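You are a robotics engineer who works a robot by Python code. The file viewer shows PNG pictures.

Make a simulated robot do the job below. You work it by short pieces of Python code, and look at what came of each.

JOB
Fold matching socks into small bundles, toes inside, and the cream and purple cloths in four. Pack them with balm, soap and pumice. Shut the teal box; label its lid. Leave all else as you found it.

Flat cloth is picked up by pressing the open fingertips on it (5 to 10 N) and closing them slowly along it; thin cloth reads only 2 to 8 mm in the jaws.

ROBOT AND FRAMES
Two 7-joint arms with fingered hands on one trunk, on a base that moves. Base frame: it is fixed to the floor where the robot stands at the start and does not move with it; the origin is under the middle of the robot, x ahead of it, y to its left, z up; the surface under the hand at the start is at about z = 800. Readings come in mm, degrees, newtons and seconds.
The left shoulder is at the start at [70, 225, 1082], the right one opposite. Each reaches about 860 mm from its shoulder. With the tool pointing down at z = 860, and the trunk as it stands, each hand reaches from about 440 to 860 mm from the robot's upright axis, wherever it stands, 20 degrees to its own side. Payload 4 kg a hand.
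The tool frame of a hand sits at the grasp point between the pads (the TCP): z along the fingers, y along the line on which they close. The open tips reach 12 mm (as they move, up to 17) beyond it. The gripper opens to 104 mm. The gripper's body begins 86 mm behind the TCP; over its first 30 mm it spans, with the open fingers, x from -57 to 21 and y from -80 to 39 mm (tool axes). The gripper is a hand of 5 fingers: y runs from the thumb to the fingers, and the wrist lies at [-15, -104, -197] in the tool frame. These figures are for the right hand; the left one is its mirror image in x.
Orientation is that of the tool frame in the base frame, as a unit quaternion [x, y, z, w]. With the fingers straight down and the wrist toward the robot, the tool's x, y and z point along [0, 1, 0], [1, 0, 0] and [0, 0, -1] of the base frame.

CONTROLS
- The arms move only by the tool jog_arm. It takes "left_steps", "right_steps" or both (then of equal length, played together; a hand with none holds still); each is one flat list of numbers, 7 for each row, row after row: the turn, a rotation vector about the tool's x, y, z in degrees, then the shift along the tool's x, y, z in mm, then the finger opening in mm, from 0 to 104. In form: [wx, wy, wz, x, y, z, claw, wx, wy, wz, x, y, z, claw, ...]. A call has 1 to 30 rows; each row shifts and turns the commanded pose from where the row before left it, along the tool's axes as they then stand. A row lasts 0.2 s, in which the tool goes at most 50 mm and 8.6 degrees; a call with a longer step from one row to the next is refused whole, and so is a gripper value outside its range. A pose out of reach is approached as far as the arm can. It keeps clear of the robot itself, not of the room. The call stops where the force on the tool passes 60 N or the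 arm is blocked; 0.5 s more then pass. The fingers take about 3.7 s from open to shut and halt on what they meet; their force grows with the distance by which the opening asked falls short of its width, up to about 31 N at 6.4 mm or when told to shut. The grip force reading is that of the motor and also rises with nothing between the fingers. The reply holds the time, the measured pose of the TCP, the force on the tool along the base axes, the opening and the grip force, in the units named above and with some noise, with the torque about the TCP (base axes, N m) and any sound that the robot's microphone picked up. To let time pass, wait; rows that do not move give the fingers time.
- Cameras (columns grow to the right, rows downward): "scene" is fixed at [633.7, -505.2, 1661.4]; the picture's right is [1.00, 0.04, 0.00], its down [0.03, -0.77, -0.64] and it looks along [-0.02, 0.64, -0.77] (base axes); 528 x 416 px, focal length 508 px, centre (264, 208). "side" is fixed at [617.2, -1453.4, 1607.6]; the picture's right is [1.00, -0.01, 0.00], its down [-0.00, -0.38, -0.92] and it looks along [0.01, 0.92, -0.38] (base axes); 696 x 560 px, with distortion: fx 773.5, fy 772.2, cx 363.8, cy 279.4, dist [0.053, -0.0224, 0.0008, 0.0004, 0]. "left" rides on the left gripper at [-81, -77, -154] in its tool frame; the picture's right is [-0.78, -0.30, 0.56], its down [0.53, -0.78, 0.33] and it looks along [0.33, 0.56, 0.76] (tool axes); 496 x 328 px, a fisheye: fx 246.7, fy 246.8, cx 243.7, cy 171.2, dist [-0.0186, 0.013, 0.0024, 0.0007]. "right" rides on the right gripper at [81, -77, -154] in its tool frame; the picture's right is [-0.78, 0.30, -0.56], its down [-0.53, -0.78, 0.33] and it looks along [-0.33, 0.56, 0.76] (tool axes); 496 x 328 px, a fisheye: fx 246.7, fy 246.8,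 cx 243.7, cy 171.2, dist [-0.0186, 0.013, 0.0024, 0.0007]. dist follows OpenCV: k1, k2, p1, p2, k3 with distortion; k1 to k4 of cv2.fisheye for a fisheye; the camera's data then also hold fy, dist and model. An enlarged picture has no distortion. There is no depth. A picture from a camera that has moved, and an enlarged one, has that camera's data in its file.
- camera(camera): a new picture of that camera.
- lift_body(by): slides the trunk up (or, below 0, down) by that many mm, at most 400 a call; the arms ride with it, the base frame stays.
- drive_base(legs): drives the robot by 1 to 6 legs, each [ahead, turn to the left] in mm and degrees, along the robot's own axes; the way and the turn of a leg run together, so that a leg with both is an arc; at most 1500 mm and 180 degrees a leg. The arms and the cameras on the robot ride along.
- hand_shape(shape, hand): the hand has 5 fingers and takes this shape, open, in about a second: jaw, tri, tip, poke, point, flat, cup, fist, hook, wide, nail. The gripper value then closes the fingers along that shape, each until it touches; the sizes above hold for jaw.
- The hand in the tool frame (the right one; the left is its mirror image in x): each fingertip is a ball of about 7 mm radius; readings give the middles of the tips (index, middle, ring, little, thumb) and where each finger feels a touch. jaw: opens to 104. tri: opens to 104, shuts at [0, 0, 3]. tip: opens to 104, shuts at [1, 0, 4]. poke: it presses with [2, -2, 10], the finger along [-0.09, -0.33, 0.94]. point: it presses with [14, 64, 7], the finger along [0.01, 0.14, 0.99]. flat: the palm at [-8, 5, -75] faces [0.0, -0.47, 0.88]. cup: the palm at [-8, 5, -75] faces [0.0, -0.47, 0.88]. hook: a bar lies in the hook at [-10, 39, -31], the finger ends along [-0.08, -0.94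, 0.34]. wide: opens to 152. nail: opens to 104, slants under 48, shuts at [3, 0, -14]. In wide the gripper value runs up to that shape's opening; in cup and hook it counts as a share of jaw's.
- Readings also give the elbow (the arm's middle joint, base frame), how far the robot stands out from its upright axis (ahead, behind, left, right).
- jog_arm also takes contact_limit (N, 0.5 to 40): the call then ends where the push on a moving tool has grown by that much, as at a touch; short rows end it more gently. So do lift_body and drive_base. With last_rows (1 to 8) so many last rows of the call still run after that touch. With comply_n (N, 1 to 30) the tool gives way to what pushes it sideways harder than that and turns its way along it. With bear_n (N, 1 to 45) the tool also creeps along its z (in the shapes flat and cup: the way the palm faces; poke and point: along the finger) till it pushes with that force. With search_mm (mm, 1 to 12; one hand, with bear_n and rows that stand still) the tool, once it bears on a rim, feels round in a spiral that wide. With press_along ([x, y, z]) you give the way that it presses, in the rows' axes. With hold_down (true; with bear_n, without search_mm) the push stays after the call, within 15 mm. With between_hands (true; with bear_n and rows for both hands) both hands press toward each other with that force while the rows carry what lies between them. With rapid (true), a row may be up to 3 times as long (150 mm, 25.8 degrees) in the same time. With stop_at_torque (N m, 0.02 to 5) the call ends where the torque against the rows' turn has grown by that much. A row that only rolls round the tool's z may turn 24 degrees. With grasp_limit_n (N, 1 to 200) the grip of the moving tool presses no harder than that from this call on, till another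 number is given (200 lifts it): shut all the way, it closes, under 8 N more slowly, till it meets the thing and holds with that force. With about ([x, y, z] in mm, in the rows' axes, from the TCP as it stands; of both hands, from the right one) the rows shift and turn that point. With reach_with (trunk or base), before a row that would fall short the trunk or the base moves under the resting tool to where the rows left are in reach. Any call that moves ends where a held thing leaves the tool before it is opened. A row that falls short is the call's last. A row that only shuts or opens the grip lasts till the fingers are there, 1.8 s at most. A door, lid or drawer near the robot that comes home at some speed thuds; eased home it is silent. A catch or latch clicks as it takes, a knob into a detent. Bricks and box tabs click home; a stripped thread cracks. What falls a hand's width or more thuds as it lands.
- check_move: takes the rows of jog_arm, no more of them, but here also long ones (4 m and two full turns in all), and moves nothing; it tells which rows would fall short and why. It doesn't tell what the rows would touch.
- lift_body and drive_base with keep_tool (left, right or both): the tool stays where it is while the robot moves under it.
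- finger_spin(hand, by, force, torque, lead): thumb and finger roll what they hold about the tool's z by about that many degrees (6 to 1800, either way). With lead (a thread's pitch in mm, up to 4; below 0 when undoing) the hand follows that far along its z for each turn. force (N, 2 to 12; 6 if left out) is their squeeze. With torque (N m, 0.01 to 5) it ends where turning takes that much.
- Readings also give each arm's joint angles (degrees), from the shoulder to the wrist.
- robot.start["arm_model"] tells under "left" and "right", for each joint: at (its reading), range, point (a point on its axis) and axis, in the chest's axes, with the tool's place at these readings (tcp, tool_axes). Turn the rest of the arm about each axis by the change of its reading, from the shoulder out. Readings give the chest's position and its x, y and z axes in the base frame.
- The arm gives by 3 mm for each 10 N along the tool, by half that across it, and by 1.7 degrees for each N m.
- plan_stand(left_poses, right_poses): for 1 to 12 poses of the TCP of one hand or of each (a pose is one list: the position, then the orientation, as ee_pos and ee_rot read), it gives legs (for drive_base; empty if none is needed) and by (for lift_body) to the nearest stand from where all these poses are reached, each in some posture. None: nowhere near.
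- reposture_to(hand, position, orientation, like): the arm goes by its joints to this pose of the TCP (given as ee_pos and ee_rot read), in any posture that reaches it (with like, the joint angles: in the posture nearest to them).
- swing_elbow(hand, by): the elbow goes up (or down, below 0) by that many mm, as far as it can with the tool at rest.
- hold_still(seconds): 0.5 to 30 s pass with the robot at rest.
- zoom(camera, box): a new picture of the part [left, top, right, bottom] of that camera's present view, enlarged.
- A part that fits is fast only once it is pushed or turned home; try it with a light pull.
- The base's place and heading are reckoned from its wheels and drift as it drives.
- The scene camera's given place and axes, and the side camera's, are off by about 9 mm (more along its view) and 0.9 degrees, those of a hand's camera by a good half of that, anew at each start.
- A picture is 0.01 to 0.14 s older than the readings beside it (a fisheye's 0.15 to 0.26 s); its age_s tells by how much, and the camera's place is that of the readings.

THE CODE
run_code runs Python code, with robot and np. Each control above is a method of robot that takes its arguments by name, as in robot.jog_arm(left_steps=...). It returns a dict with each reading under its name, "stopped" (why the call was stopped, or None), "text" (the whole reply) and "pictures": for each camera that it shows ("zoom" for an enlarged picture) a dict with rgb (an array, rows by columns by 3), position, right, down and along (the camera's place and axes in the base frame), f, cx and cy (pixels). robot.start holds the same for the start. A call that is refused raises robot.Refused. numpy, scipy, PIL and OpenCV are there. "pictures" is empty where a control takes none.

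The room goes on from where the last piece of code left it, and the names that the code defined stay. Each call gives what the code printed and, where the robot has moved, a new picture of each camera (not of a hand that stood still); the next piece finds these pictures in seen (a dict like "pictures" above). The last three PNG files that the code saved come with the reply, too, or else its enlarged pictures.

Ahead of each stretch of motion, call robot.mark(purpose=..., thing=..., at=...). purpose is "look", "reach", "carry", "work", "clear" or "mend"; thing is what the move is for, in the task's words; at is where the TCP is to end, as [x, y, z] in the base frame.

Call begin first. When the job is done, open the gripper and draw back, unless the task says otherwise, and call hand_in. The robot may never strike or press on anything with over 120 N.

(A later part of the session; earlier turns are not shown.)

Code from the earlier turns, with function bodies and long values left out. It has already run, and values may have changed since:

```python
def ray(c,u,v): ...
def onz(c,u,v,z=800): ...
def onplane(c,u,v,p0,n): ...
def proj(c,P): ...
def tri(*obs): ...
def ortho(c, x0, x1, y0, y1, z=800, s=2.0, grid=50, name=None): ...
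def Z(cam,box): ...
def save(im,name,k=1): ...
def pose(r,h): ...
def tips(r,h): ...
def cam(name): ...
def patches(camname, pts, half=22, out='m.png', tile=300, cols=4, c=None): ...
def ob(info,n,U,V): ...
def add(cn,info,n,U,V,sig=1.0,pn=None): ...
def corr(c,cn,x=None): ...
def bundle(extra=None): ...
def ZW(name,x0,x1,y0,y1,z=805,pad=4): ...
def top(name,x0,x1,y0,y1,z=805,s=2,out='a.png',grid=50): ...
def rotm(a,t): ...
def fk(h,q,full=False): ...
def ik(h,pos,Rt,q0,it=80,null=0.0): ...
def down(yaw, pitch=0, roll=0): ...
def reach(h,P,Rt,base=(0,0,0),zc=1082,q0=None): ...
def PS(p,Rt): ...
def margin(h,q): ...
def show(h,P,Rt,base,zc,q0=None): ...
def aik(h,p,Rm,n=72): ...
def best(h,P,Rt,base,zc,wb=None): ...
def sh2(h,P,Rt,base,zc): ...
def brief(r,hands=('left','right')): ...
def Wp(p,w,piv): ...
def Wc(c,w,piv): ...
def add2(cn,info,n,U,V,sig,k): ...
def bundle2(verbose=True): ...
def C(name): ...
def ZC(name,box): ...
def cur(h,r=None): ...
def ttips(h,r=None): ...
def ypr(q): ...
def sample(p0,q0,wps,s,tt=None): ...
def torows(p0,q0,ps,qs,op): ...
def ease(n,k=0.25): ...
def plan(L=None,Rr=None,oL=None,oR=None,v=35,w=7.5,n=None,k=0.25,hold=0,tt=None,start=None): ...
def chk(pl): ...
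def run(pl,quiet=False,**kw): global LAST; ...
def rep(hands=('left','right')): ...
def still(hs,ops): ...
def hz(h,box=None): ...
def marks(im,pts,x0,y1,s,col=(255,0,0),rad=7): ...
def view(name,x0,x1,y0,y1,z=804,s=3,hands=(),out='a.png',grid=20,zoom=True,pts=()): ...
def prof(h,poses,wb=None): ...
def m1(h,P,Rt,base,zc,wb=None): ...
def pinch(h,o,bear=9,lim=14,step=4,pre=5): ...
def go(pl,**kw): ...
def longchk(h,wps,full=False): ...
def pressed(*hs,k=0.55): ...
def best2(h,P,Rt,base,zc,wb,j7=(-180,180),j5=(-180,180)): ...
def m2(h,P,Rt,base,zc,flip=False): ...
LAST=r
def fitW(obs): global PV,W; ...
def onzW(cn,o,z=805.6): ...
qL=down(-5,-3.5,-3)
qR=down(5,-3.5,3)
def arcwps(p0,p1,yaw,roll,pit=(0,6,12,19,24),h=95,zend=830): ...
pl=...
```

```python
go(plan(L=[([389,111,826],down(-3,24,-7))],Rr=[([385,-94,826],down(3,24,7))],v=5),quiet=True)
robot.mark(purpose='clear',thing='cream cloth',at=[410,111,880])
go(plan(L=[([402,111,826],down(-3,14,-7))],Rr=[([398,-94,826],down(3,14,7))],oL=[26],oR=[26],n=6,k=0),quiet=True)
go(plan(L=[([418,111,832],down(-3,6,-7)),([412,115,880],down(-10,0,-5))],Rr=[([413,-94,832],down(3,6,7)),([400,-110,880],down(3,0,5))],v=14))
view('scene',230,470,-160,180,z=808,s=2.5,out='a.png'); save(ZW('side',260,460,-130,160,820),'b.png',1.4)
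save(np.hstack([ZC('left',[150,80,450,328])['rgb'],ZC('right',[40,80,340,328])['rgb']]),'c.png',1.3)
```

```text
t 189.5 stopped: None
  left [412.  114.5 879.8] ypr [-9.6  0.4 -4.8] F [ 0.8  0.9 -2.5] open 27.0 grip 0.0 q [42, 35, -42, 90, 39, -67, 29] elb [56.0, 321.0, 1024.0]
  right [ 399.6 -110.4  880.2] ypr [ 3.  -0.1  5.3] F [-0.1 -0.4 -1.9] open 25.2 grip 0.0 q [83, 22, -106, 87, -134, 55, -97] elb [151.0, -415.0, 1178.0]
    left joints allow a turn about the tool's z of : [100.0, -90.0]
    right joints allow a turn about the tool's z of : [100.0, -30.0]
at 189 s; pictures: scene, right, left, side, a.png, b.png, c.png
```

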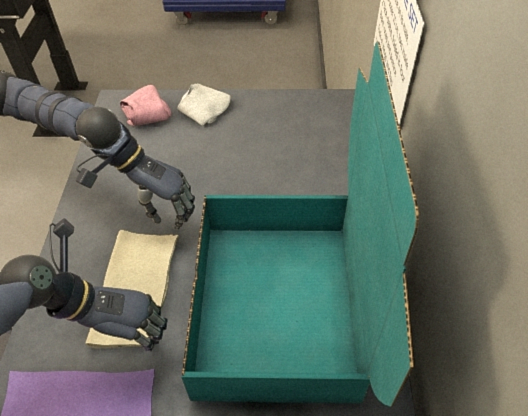

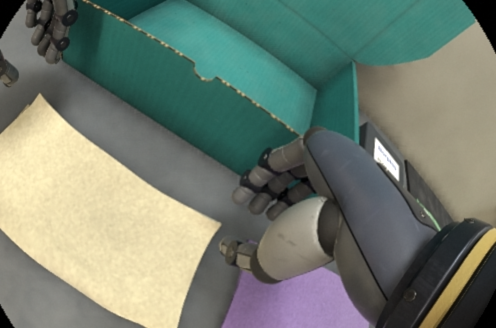

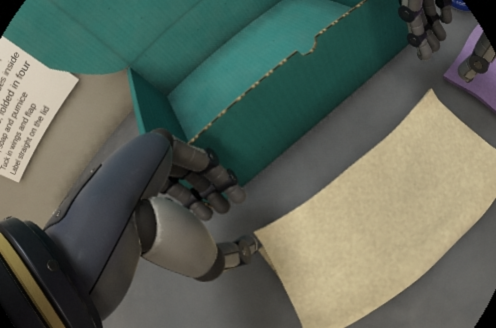

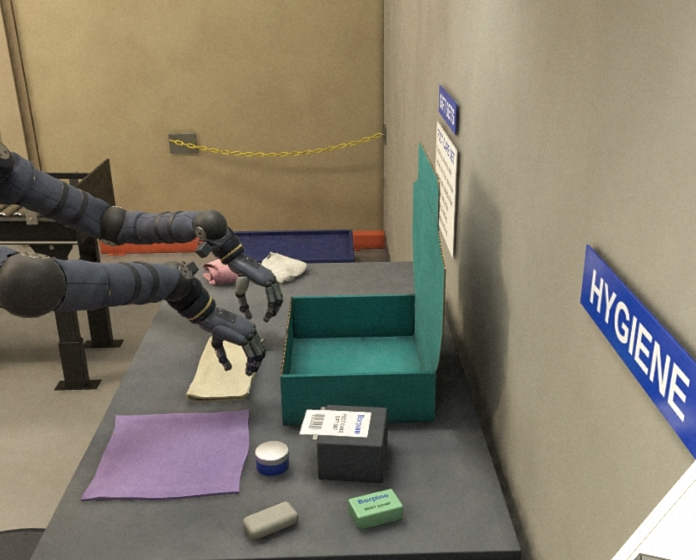

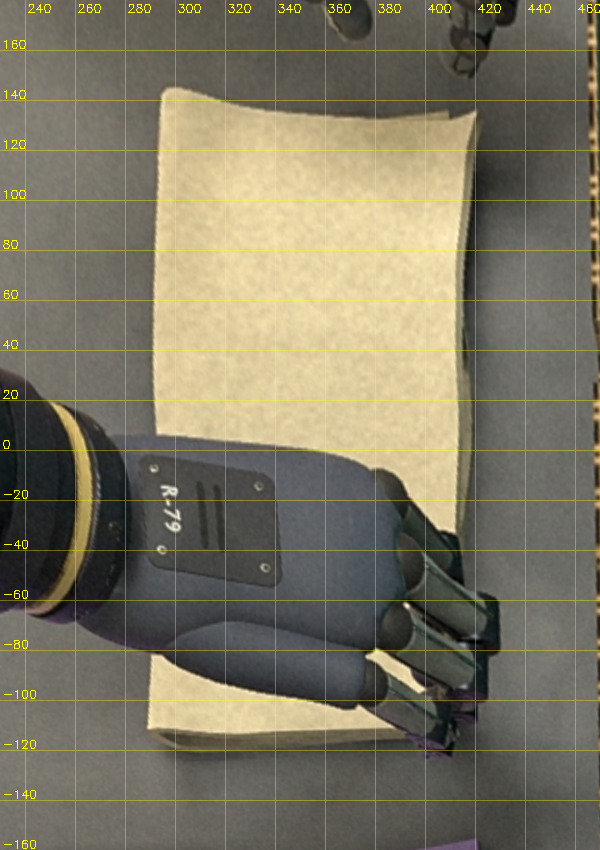

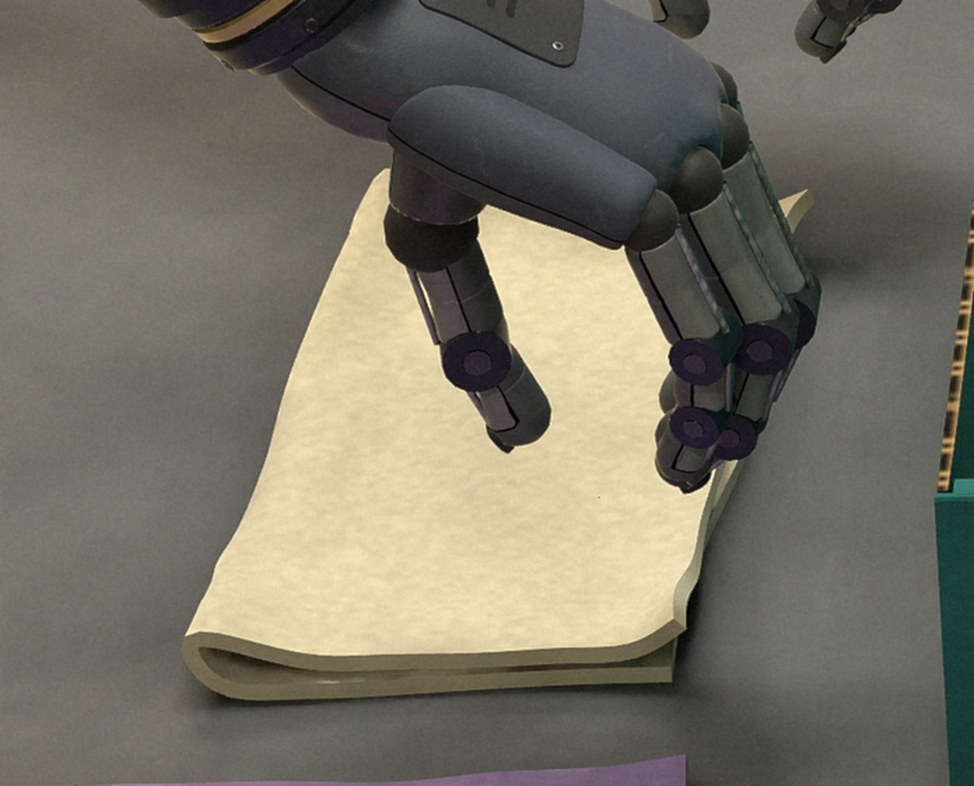

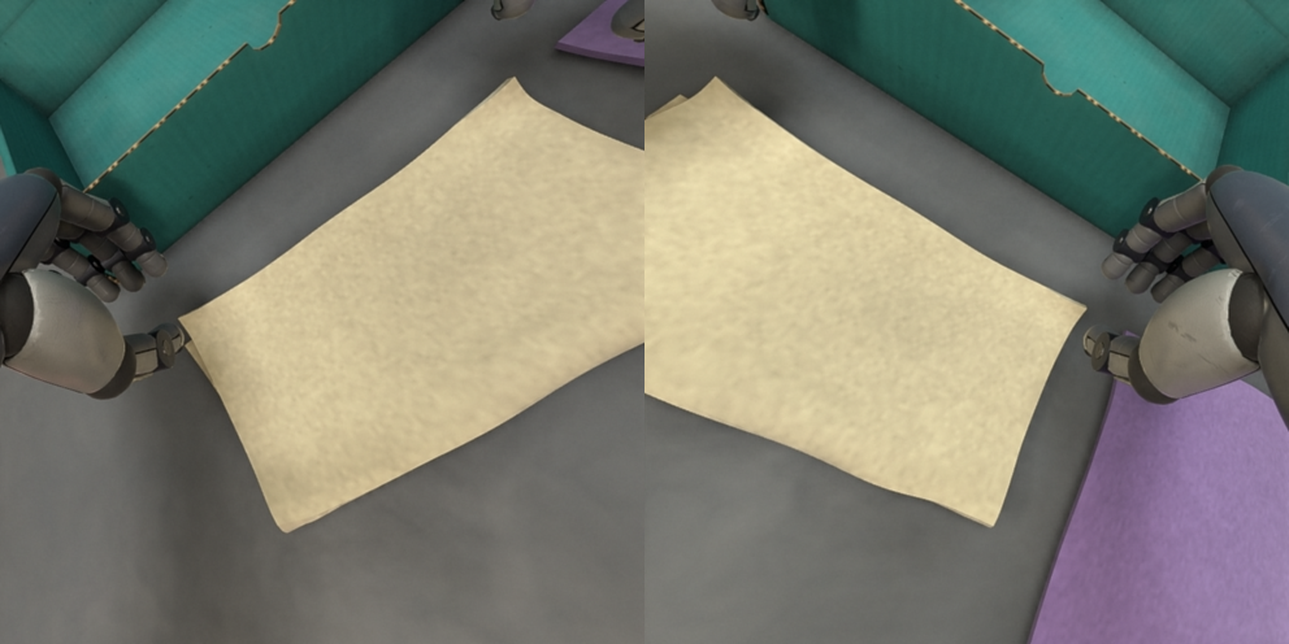

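```python
robot.mark(purpose='reach',thing='cream cloth, folded end',at=[348,118,816])
qL=down(-92,-7)
pl=plan(L=[([370,120,885],down(-60,-4)),([348,118,850],qL),([348,118,818],qL)],Rr=[([310,-250,900],down(4,-1,4)),([215,-380,885],down(5,-3,3)),([200,-390,880],down(5,-3.5,3))],oL=36,oR=30,v=35,tt=[.45,.82,1])
go(pl); print(ttips('left'))
pinch('left',36,bear=8,pre=4); print(LAST['left_fingertips'])
save(ZC('left',[150,100,370,328]),'a.png',2); save(ZW('side',270,440,40,160,815),'b.png',1.3)
```

```text
t 193.7 stopped: None
  left [348.3 118.2 817.8] ypr [-92.   -7.1   0.4] F [0.6 1.8 2. ] open 36.4 grip 0.1 q [44, 34, -44, 64, 94, -77, -82] elb [65.0, 315.0, 1030.0]
  right [ 199.4 -389.8  881.1] ypr [ 5.  -3.4  2.8] F [ 1.4 -0.4  0. ] open 29.5 grip 0.1 q [83, 84, -116, 130, -155, 41, -108] elb [-117.0, -631.0, 1206.0]
    left joints allow a turn about the tool's z of : [100.0, -200.0]
    right joints allow a turn about the tool's z of : [320.0, -20.0]
[[341.4  93.2 817.2]
 [358.   92.6 817.3]
 [376.   91.4 820. ]
 [390.7  90.3 833.6]
 [349.1 143.8 812. ]]
t 197.5 stopped: None
  left [348.9 115.4 814.2] ypr [-92.   -7.6   0.6] F [-1.1  0.6  7.6] open 12.6 grip 13.6 q [44, 34, -44, 63, 94, -77, -82] elb [66.0, 312.0, 1028.0]
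    left_mean force : [-0.41, 1.67, 6.45]
    right_mean force : [0.97, 0.02, 0.21]
    left joints allow a turn about the tool's z of : [90.0, -180.0]
[[-5.1, 13.2, 3.2], [11.3, 13.7, 3.3], [27.9, 9.3, -0.5], [42.9, 11.0, -12.4], [-0.8, -5.4, 1.2]]
at 198 s; pictures: scene, right, left, side, a.png, b.png
```

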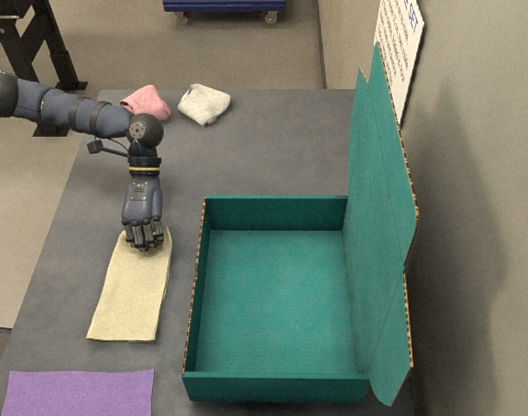

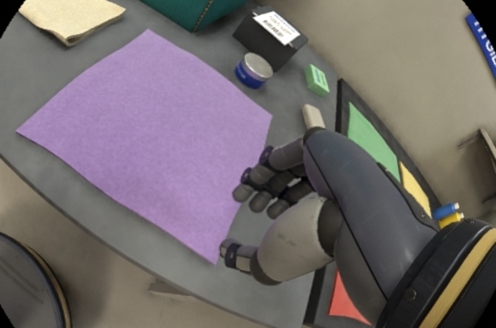

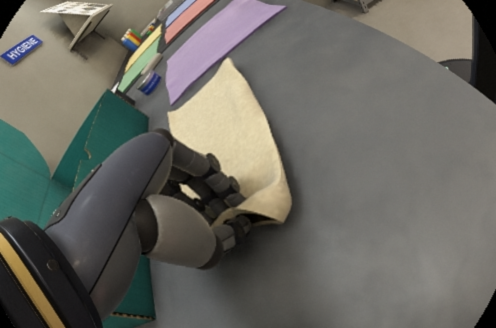

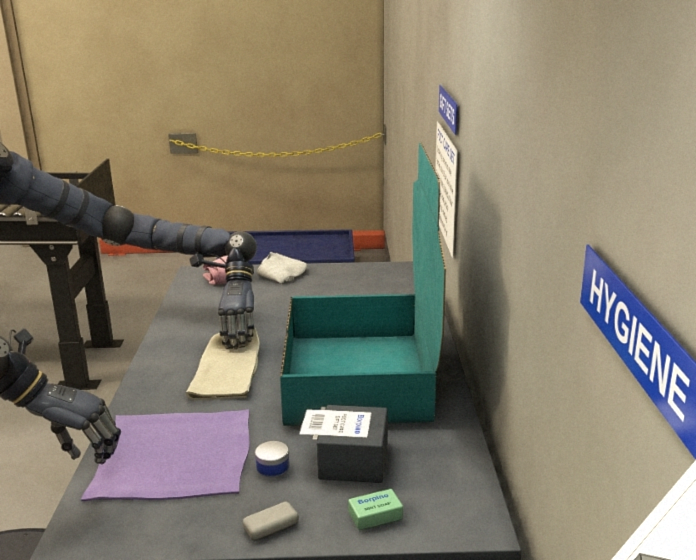

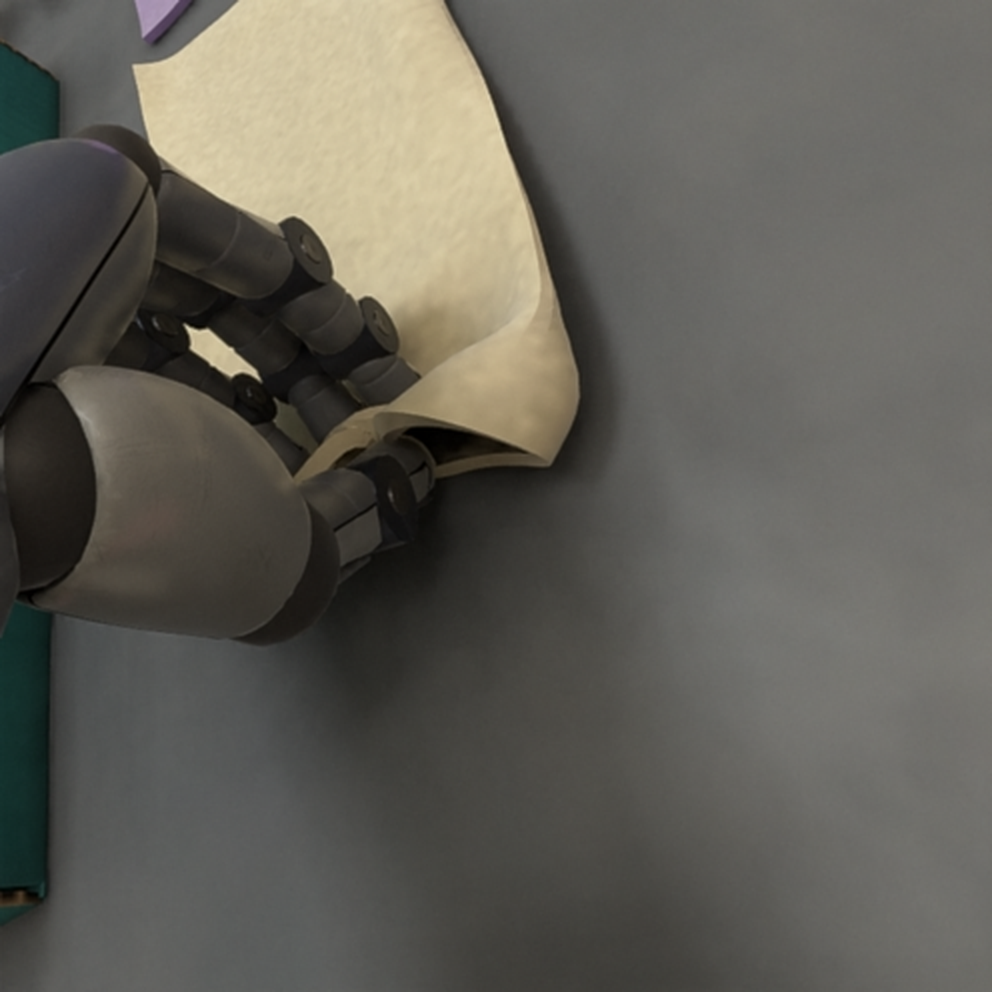

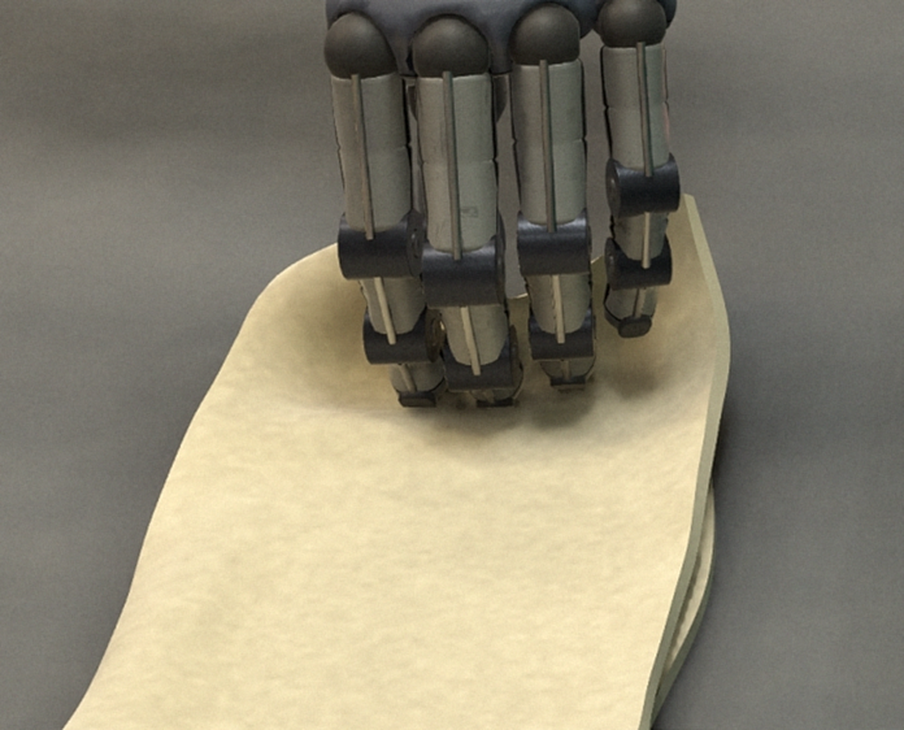

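```python
robot.mark(purpose='work',thing='cream cloth, second fold',at=[342,-76,835])
go(plan(L=[([348,108,850],down(-92,-2)),([347,75,892],down(-92,5))],v=14,start=pressed('left')))
save(ZC('left',[150,100,370,328]),'a.png',2); save(ZW('side',270,440,-110,160,850),'b.png',1.3); save(ZC('right',[0,0,160,100]),'c.png',2)
```

```text
t 199.7 stopped: None
  left [347.1  75.8 891.5] ypr [-92.4   5.5  -0.5] F [-0.2  2.1 -0.1] open 10.8 grip 14.3 q [53, 32, -50, 77, 83, -83, -60] elb [97.0, 304.0, 1060.0]
    left joints allow a turn about the tool's z of : [120.0, -140.0]
at 200 s; pictures: scene, left, side, a.png, b.png, c.png
```

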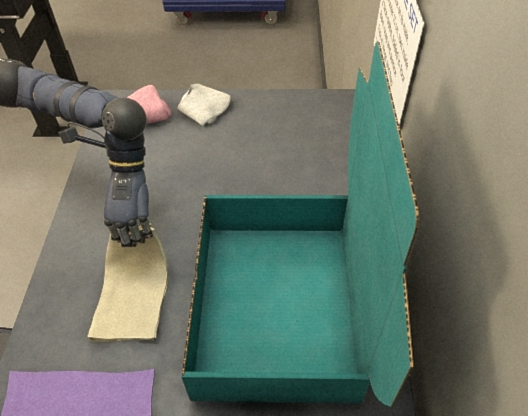

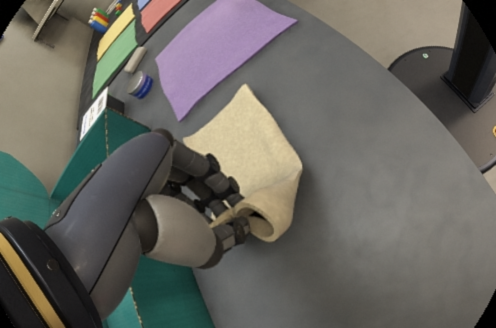

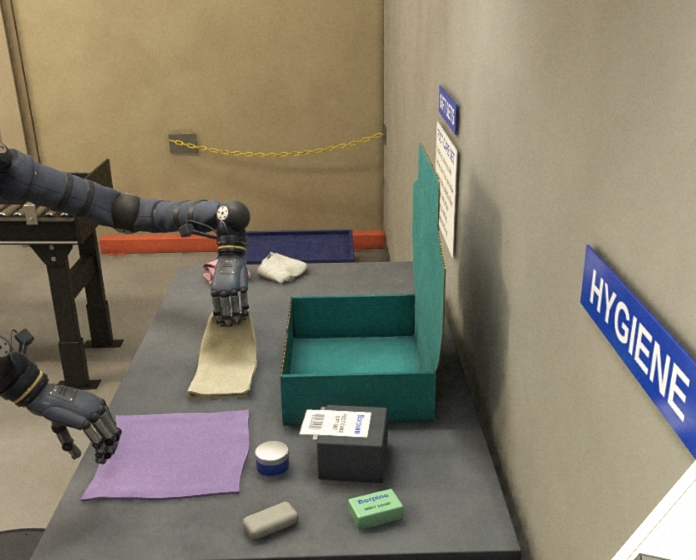

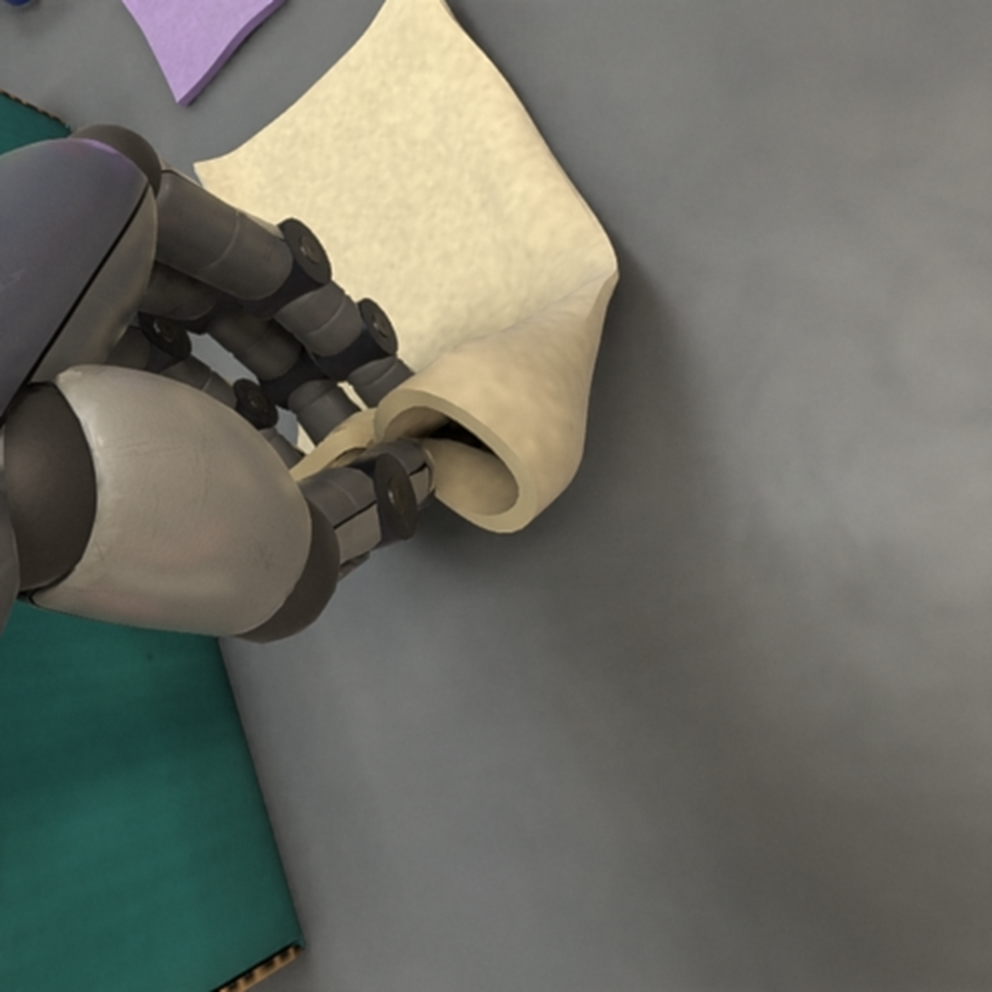

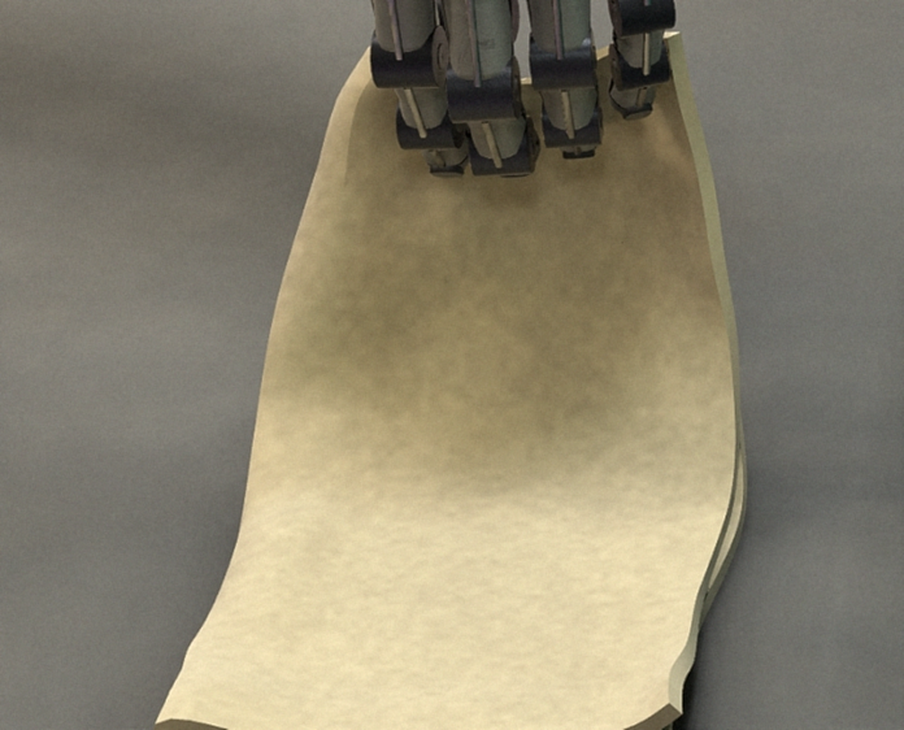

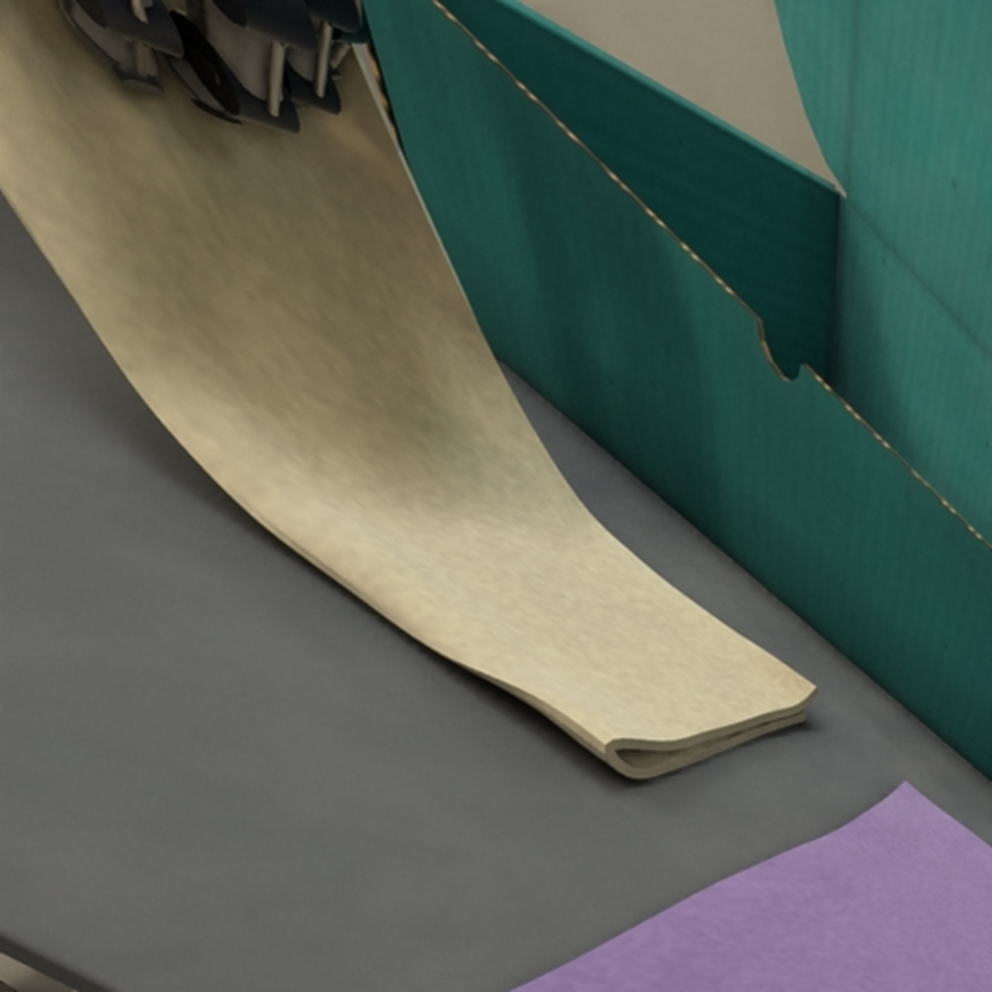

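```python
go(plan(L=[([346,22,910],down(-92,12)),([345,-35,885],down(-91,19)),([344,-70,840],down(-91,24))],v=15))
view('scene',250,450,-150,80,z=808,s=3,out='a.png'); save(ZC('left',[150,100,400,328]),'b.png',2); save(ZC('right',[0,0,160,100]),'c.png',2)
```

```text
t 203.2 stopped: None
  left [345.1 -70.7 840.1] ypr [-90.8  23.5   0.1] F [0.6 1.3 1.4] open 10.1 grip 13.7 q [60, 8, -66, 64, 64, -82, -42] elb [144.0, 166.0, 1063.0]
    left joints allow a turn about the tool's z of : [40.0, -140.0]
at 203 s; pictures: scene, left, side, a.png, b.png, c.png
```

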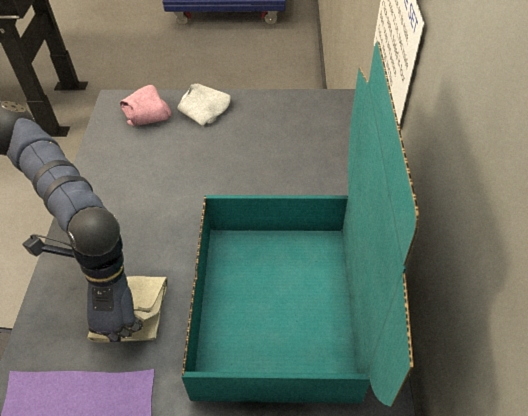

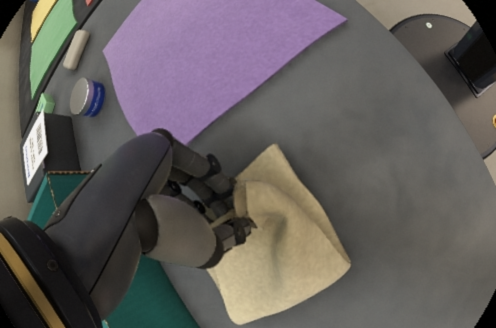

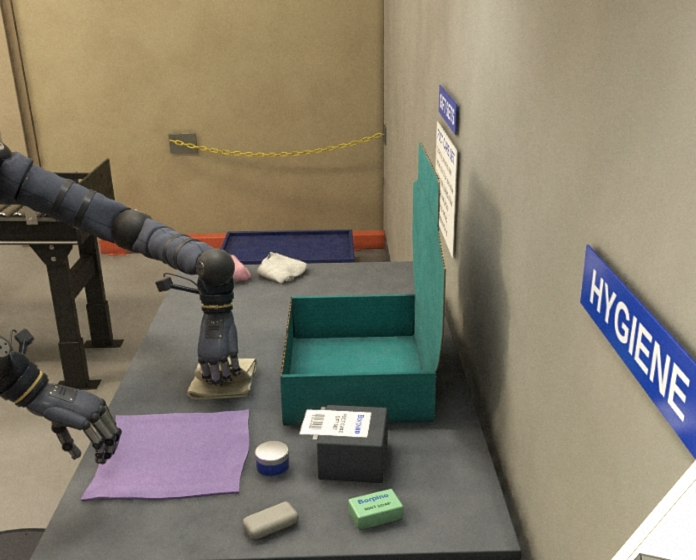

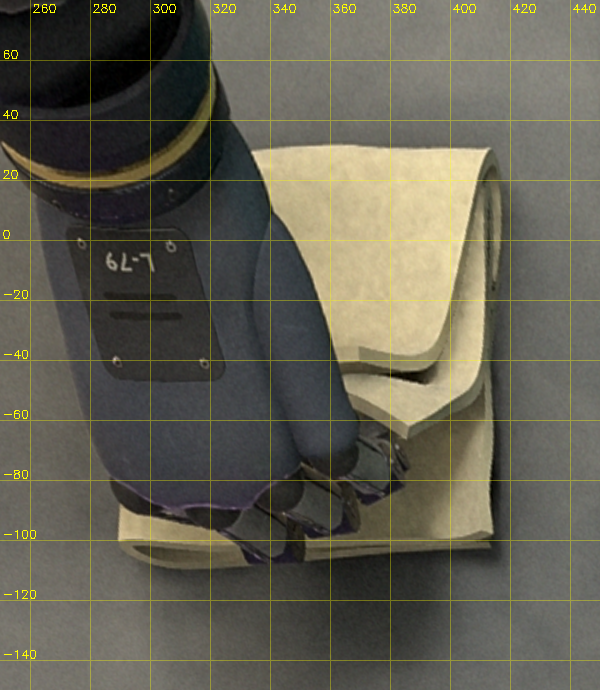

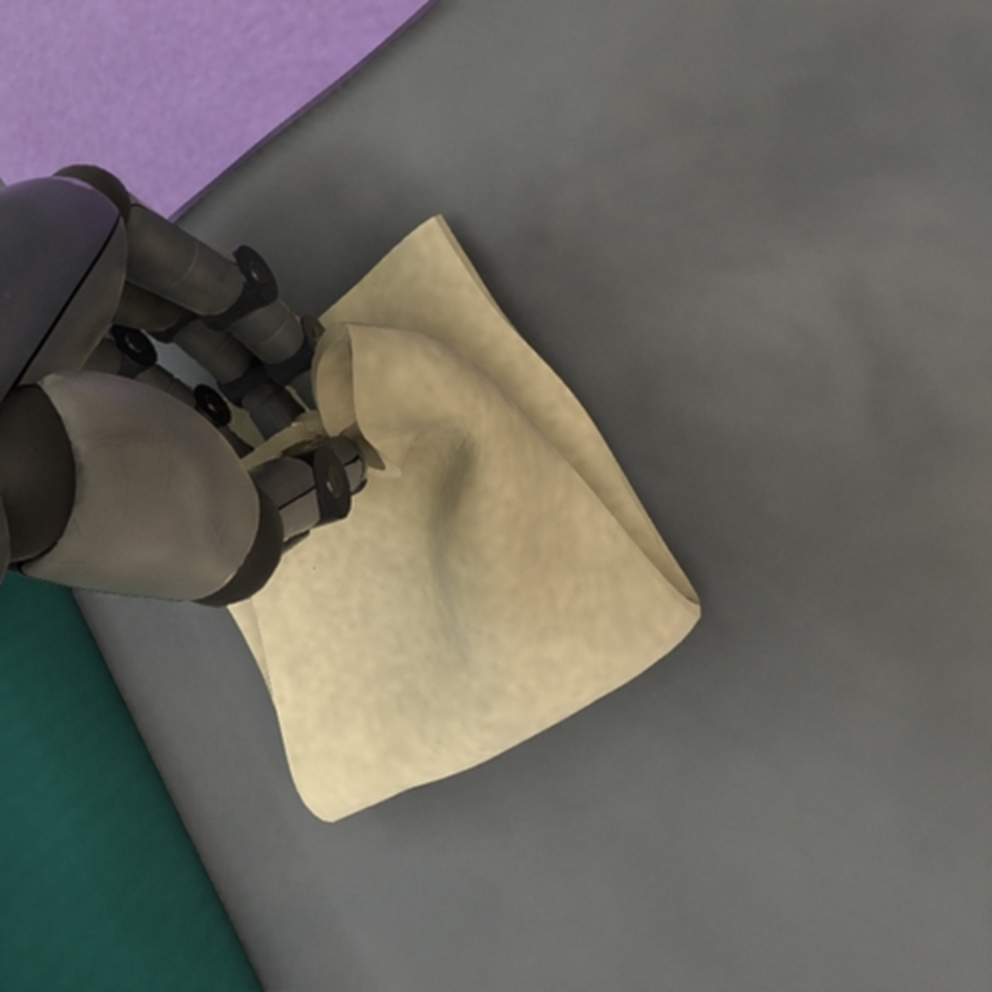

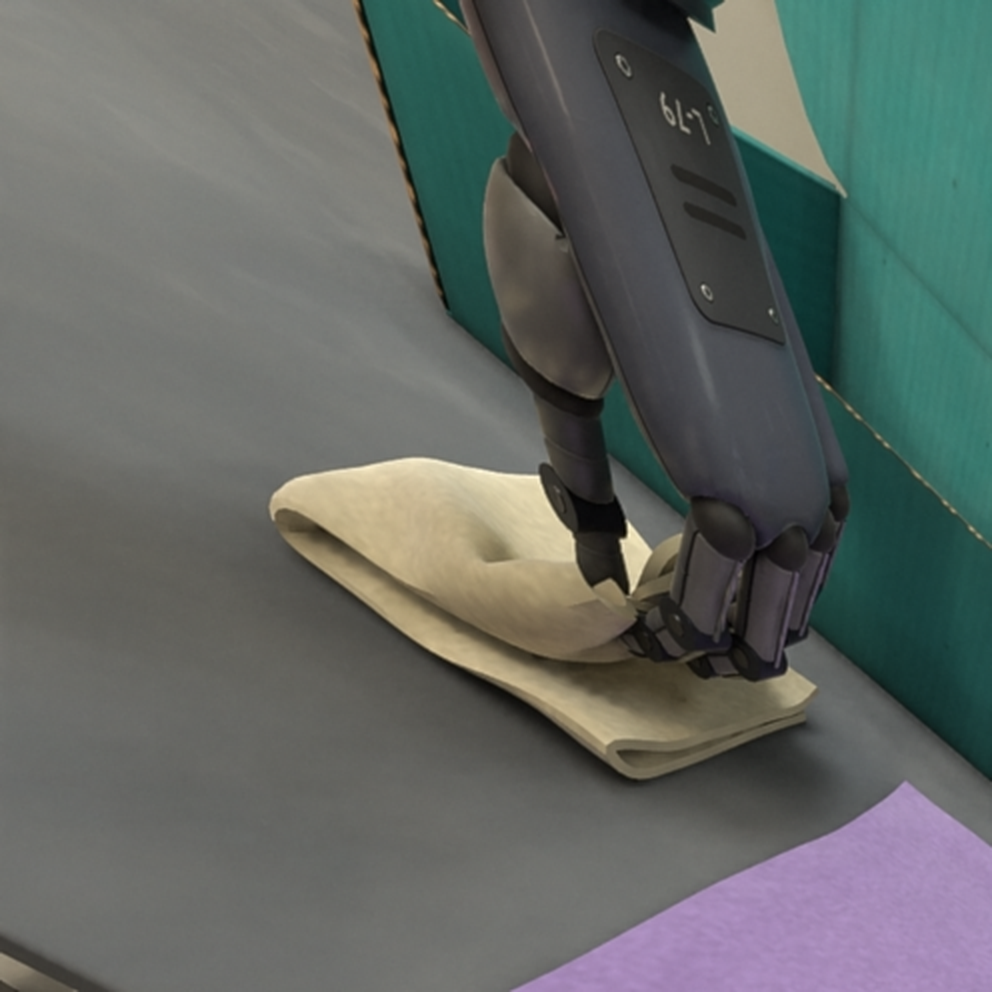

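```python
go(plan(L=[([345,-79,833],down(-91,24))],v=5),quiet=True)
robot.mark(purpose='clear',thing='cream cloth',at=[330,-120,885])
go(plan(L=[([345,-91,833],down(-91,14))],oL=[28],n=6,k=0),quiet=True)
go(plan(L=[([345,-106,839],down(-91,6)),([335,-120,885],down(-75,0)),([240,-170,890],down(-30,-2,-2))],oL=30,v=22))
view('scene',250,450,-150,80,z=812,s=3,out='a.png'); save(ZW('side',270,440,-120,40,815),'b.png',1.4)
```

```text
t 209.0 stopped: None
  left [ 240.3 -171.1  889.9] ypr [-29.6  -1.9  -2. ] F [0.8 0.8 0.6] open 30.2 grip 0.1 q [37, 8, -61, 108, 15, -85, 41] elb [62.0, 170.0, 965.0]
    left joints allow a turn about the tool's z of : [210.0, -50.0]
at 209 s; pictures: scene, left, side, a.png, b.png
```

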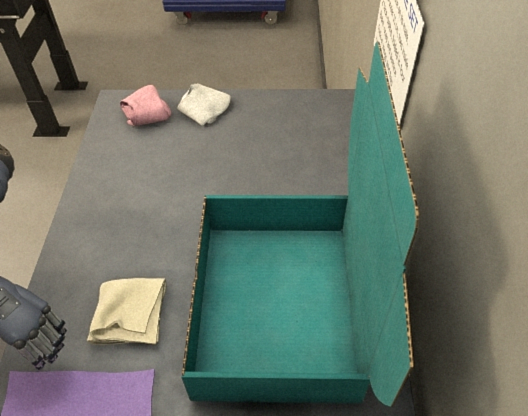

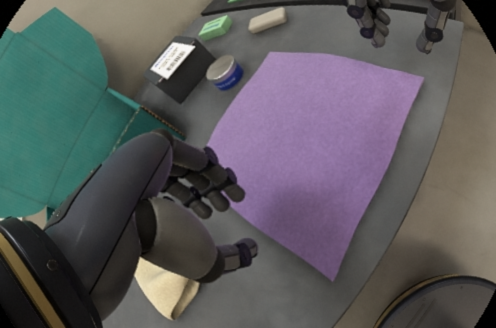

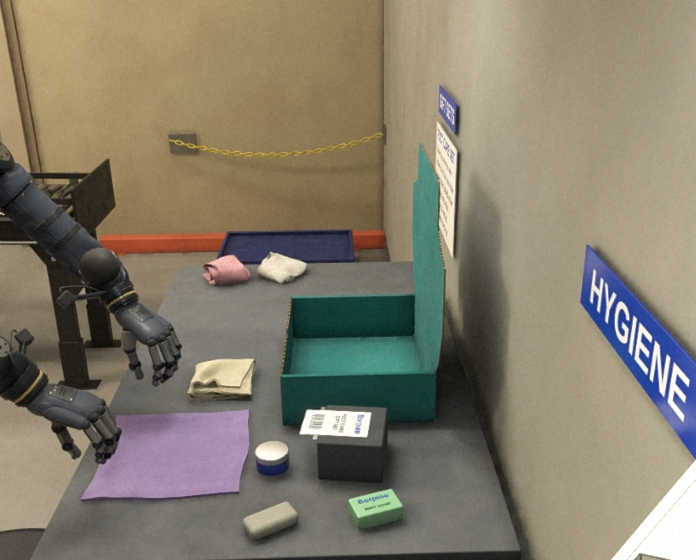

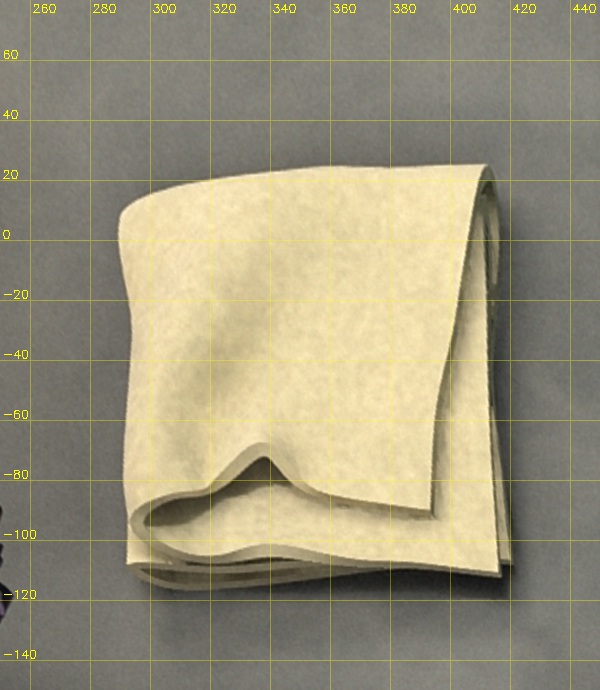

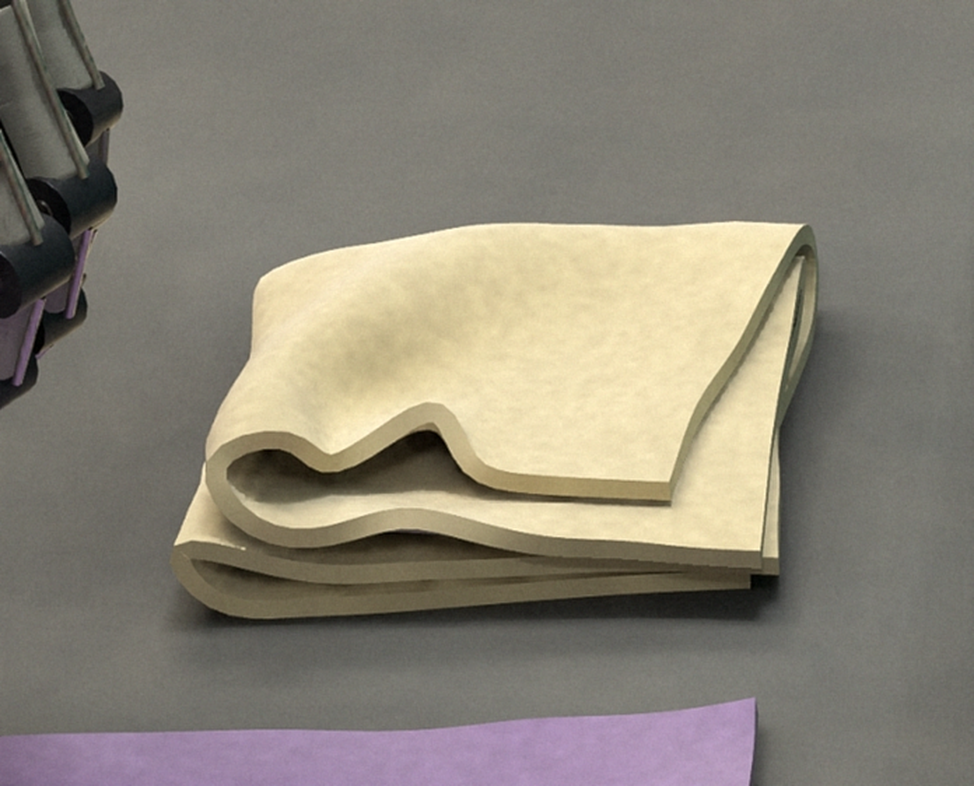

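```python
robot.mark(purpose='reach',thing='purple cloth',at=[188,-187,813])
qL=down(-2,-3.5,-3); qR=down(8,-3.5,3)
go(plan(L=[([192,-186,855],qL),([188,-187,814.5],qL)],Rr=[([197,-390,850],qR),([196,-390,814.5],qR)],oL=30,oR=30,v=22,tt=[.6,1]),quiet=True)
print(ttips('left')[[0,1,4]],ttips('right')[[0,1,4]])
a=view('left',140,260,-240,-140,z=804,s=4,hands=['left'],zoom=False,out=None); b=view('right',140,260,-440,-340,z=804,s=4,hands=['right'],zoom=False,out=None); save(np.hstack([a,b]),'b.png')
pinch(['left','right'],30,bear=8,pre=3)
save(np.hstack([ZC('left',[170,140,330,310])['rgb'],ZC('right',[160,140,320,310])['rgb']]),'a.png',1.3)
view('side',130,470,-450,-130,z=805.6,s=2.5,out='c.png');
```

```text
[[ 208.9 -194.6  812.1]
 [ 210.2 -177.1  811.6]
 [ 165.2 -184.8  810. ]] [[ 216.5 -380.1  812.5]
 [ 218.6 -396.4  811.8]
 [ 173.4 -392.7  810.1]]
t 215.3 stopped: None
  left [ 188.7 -187.7  812.3] ypr [-2.2 -3.7 -3.2] F [2.1 1.2 7.6] open 10.1 grip 13.6 q [25, 1, -70, 102, -14, -92, 70] elb [-2.0, 129.0, 924.0]
  right [ 196.7 -386.7  812.6] ypr [ 8.1 -3.9  3. ] F [ 0.8 -1.4  8. ] open 12.2 grip 14.2 q [28, 78, -68, 122, -164, 36, -111] elb [-120.0, -624.0, 1149.0]
    left_mean force : [2.11, 0.96, 6.98]
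    right_mean force : [0.45, -1.13, 6.82]
    left joints allow a turn about the tool's z of : [220.0, -20.0]
    right joints allow a turn about the tool's z of : [0.0, -20.0]
at 215 s; pictures: scene, right, left, side, b.png, a.png, c.png
```

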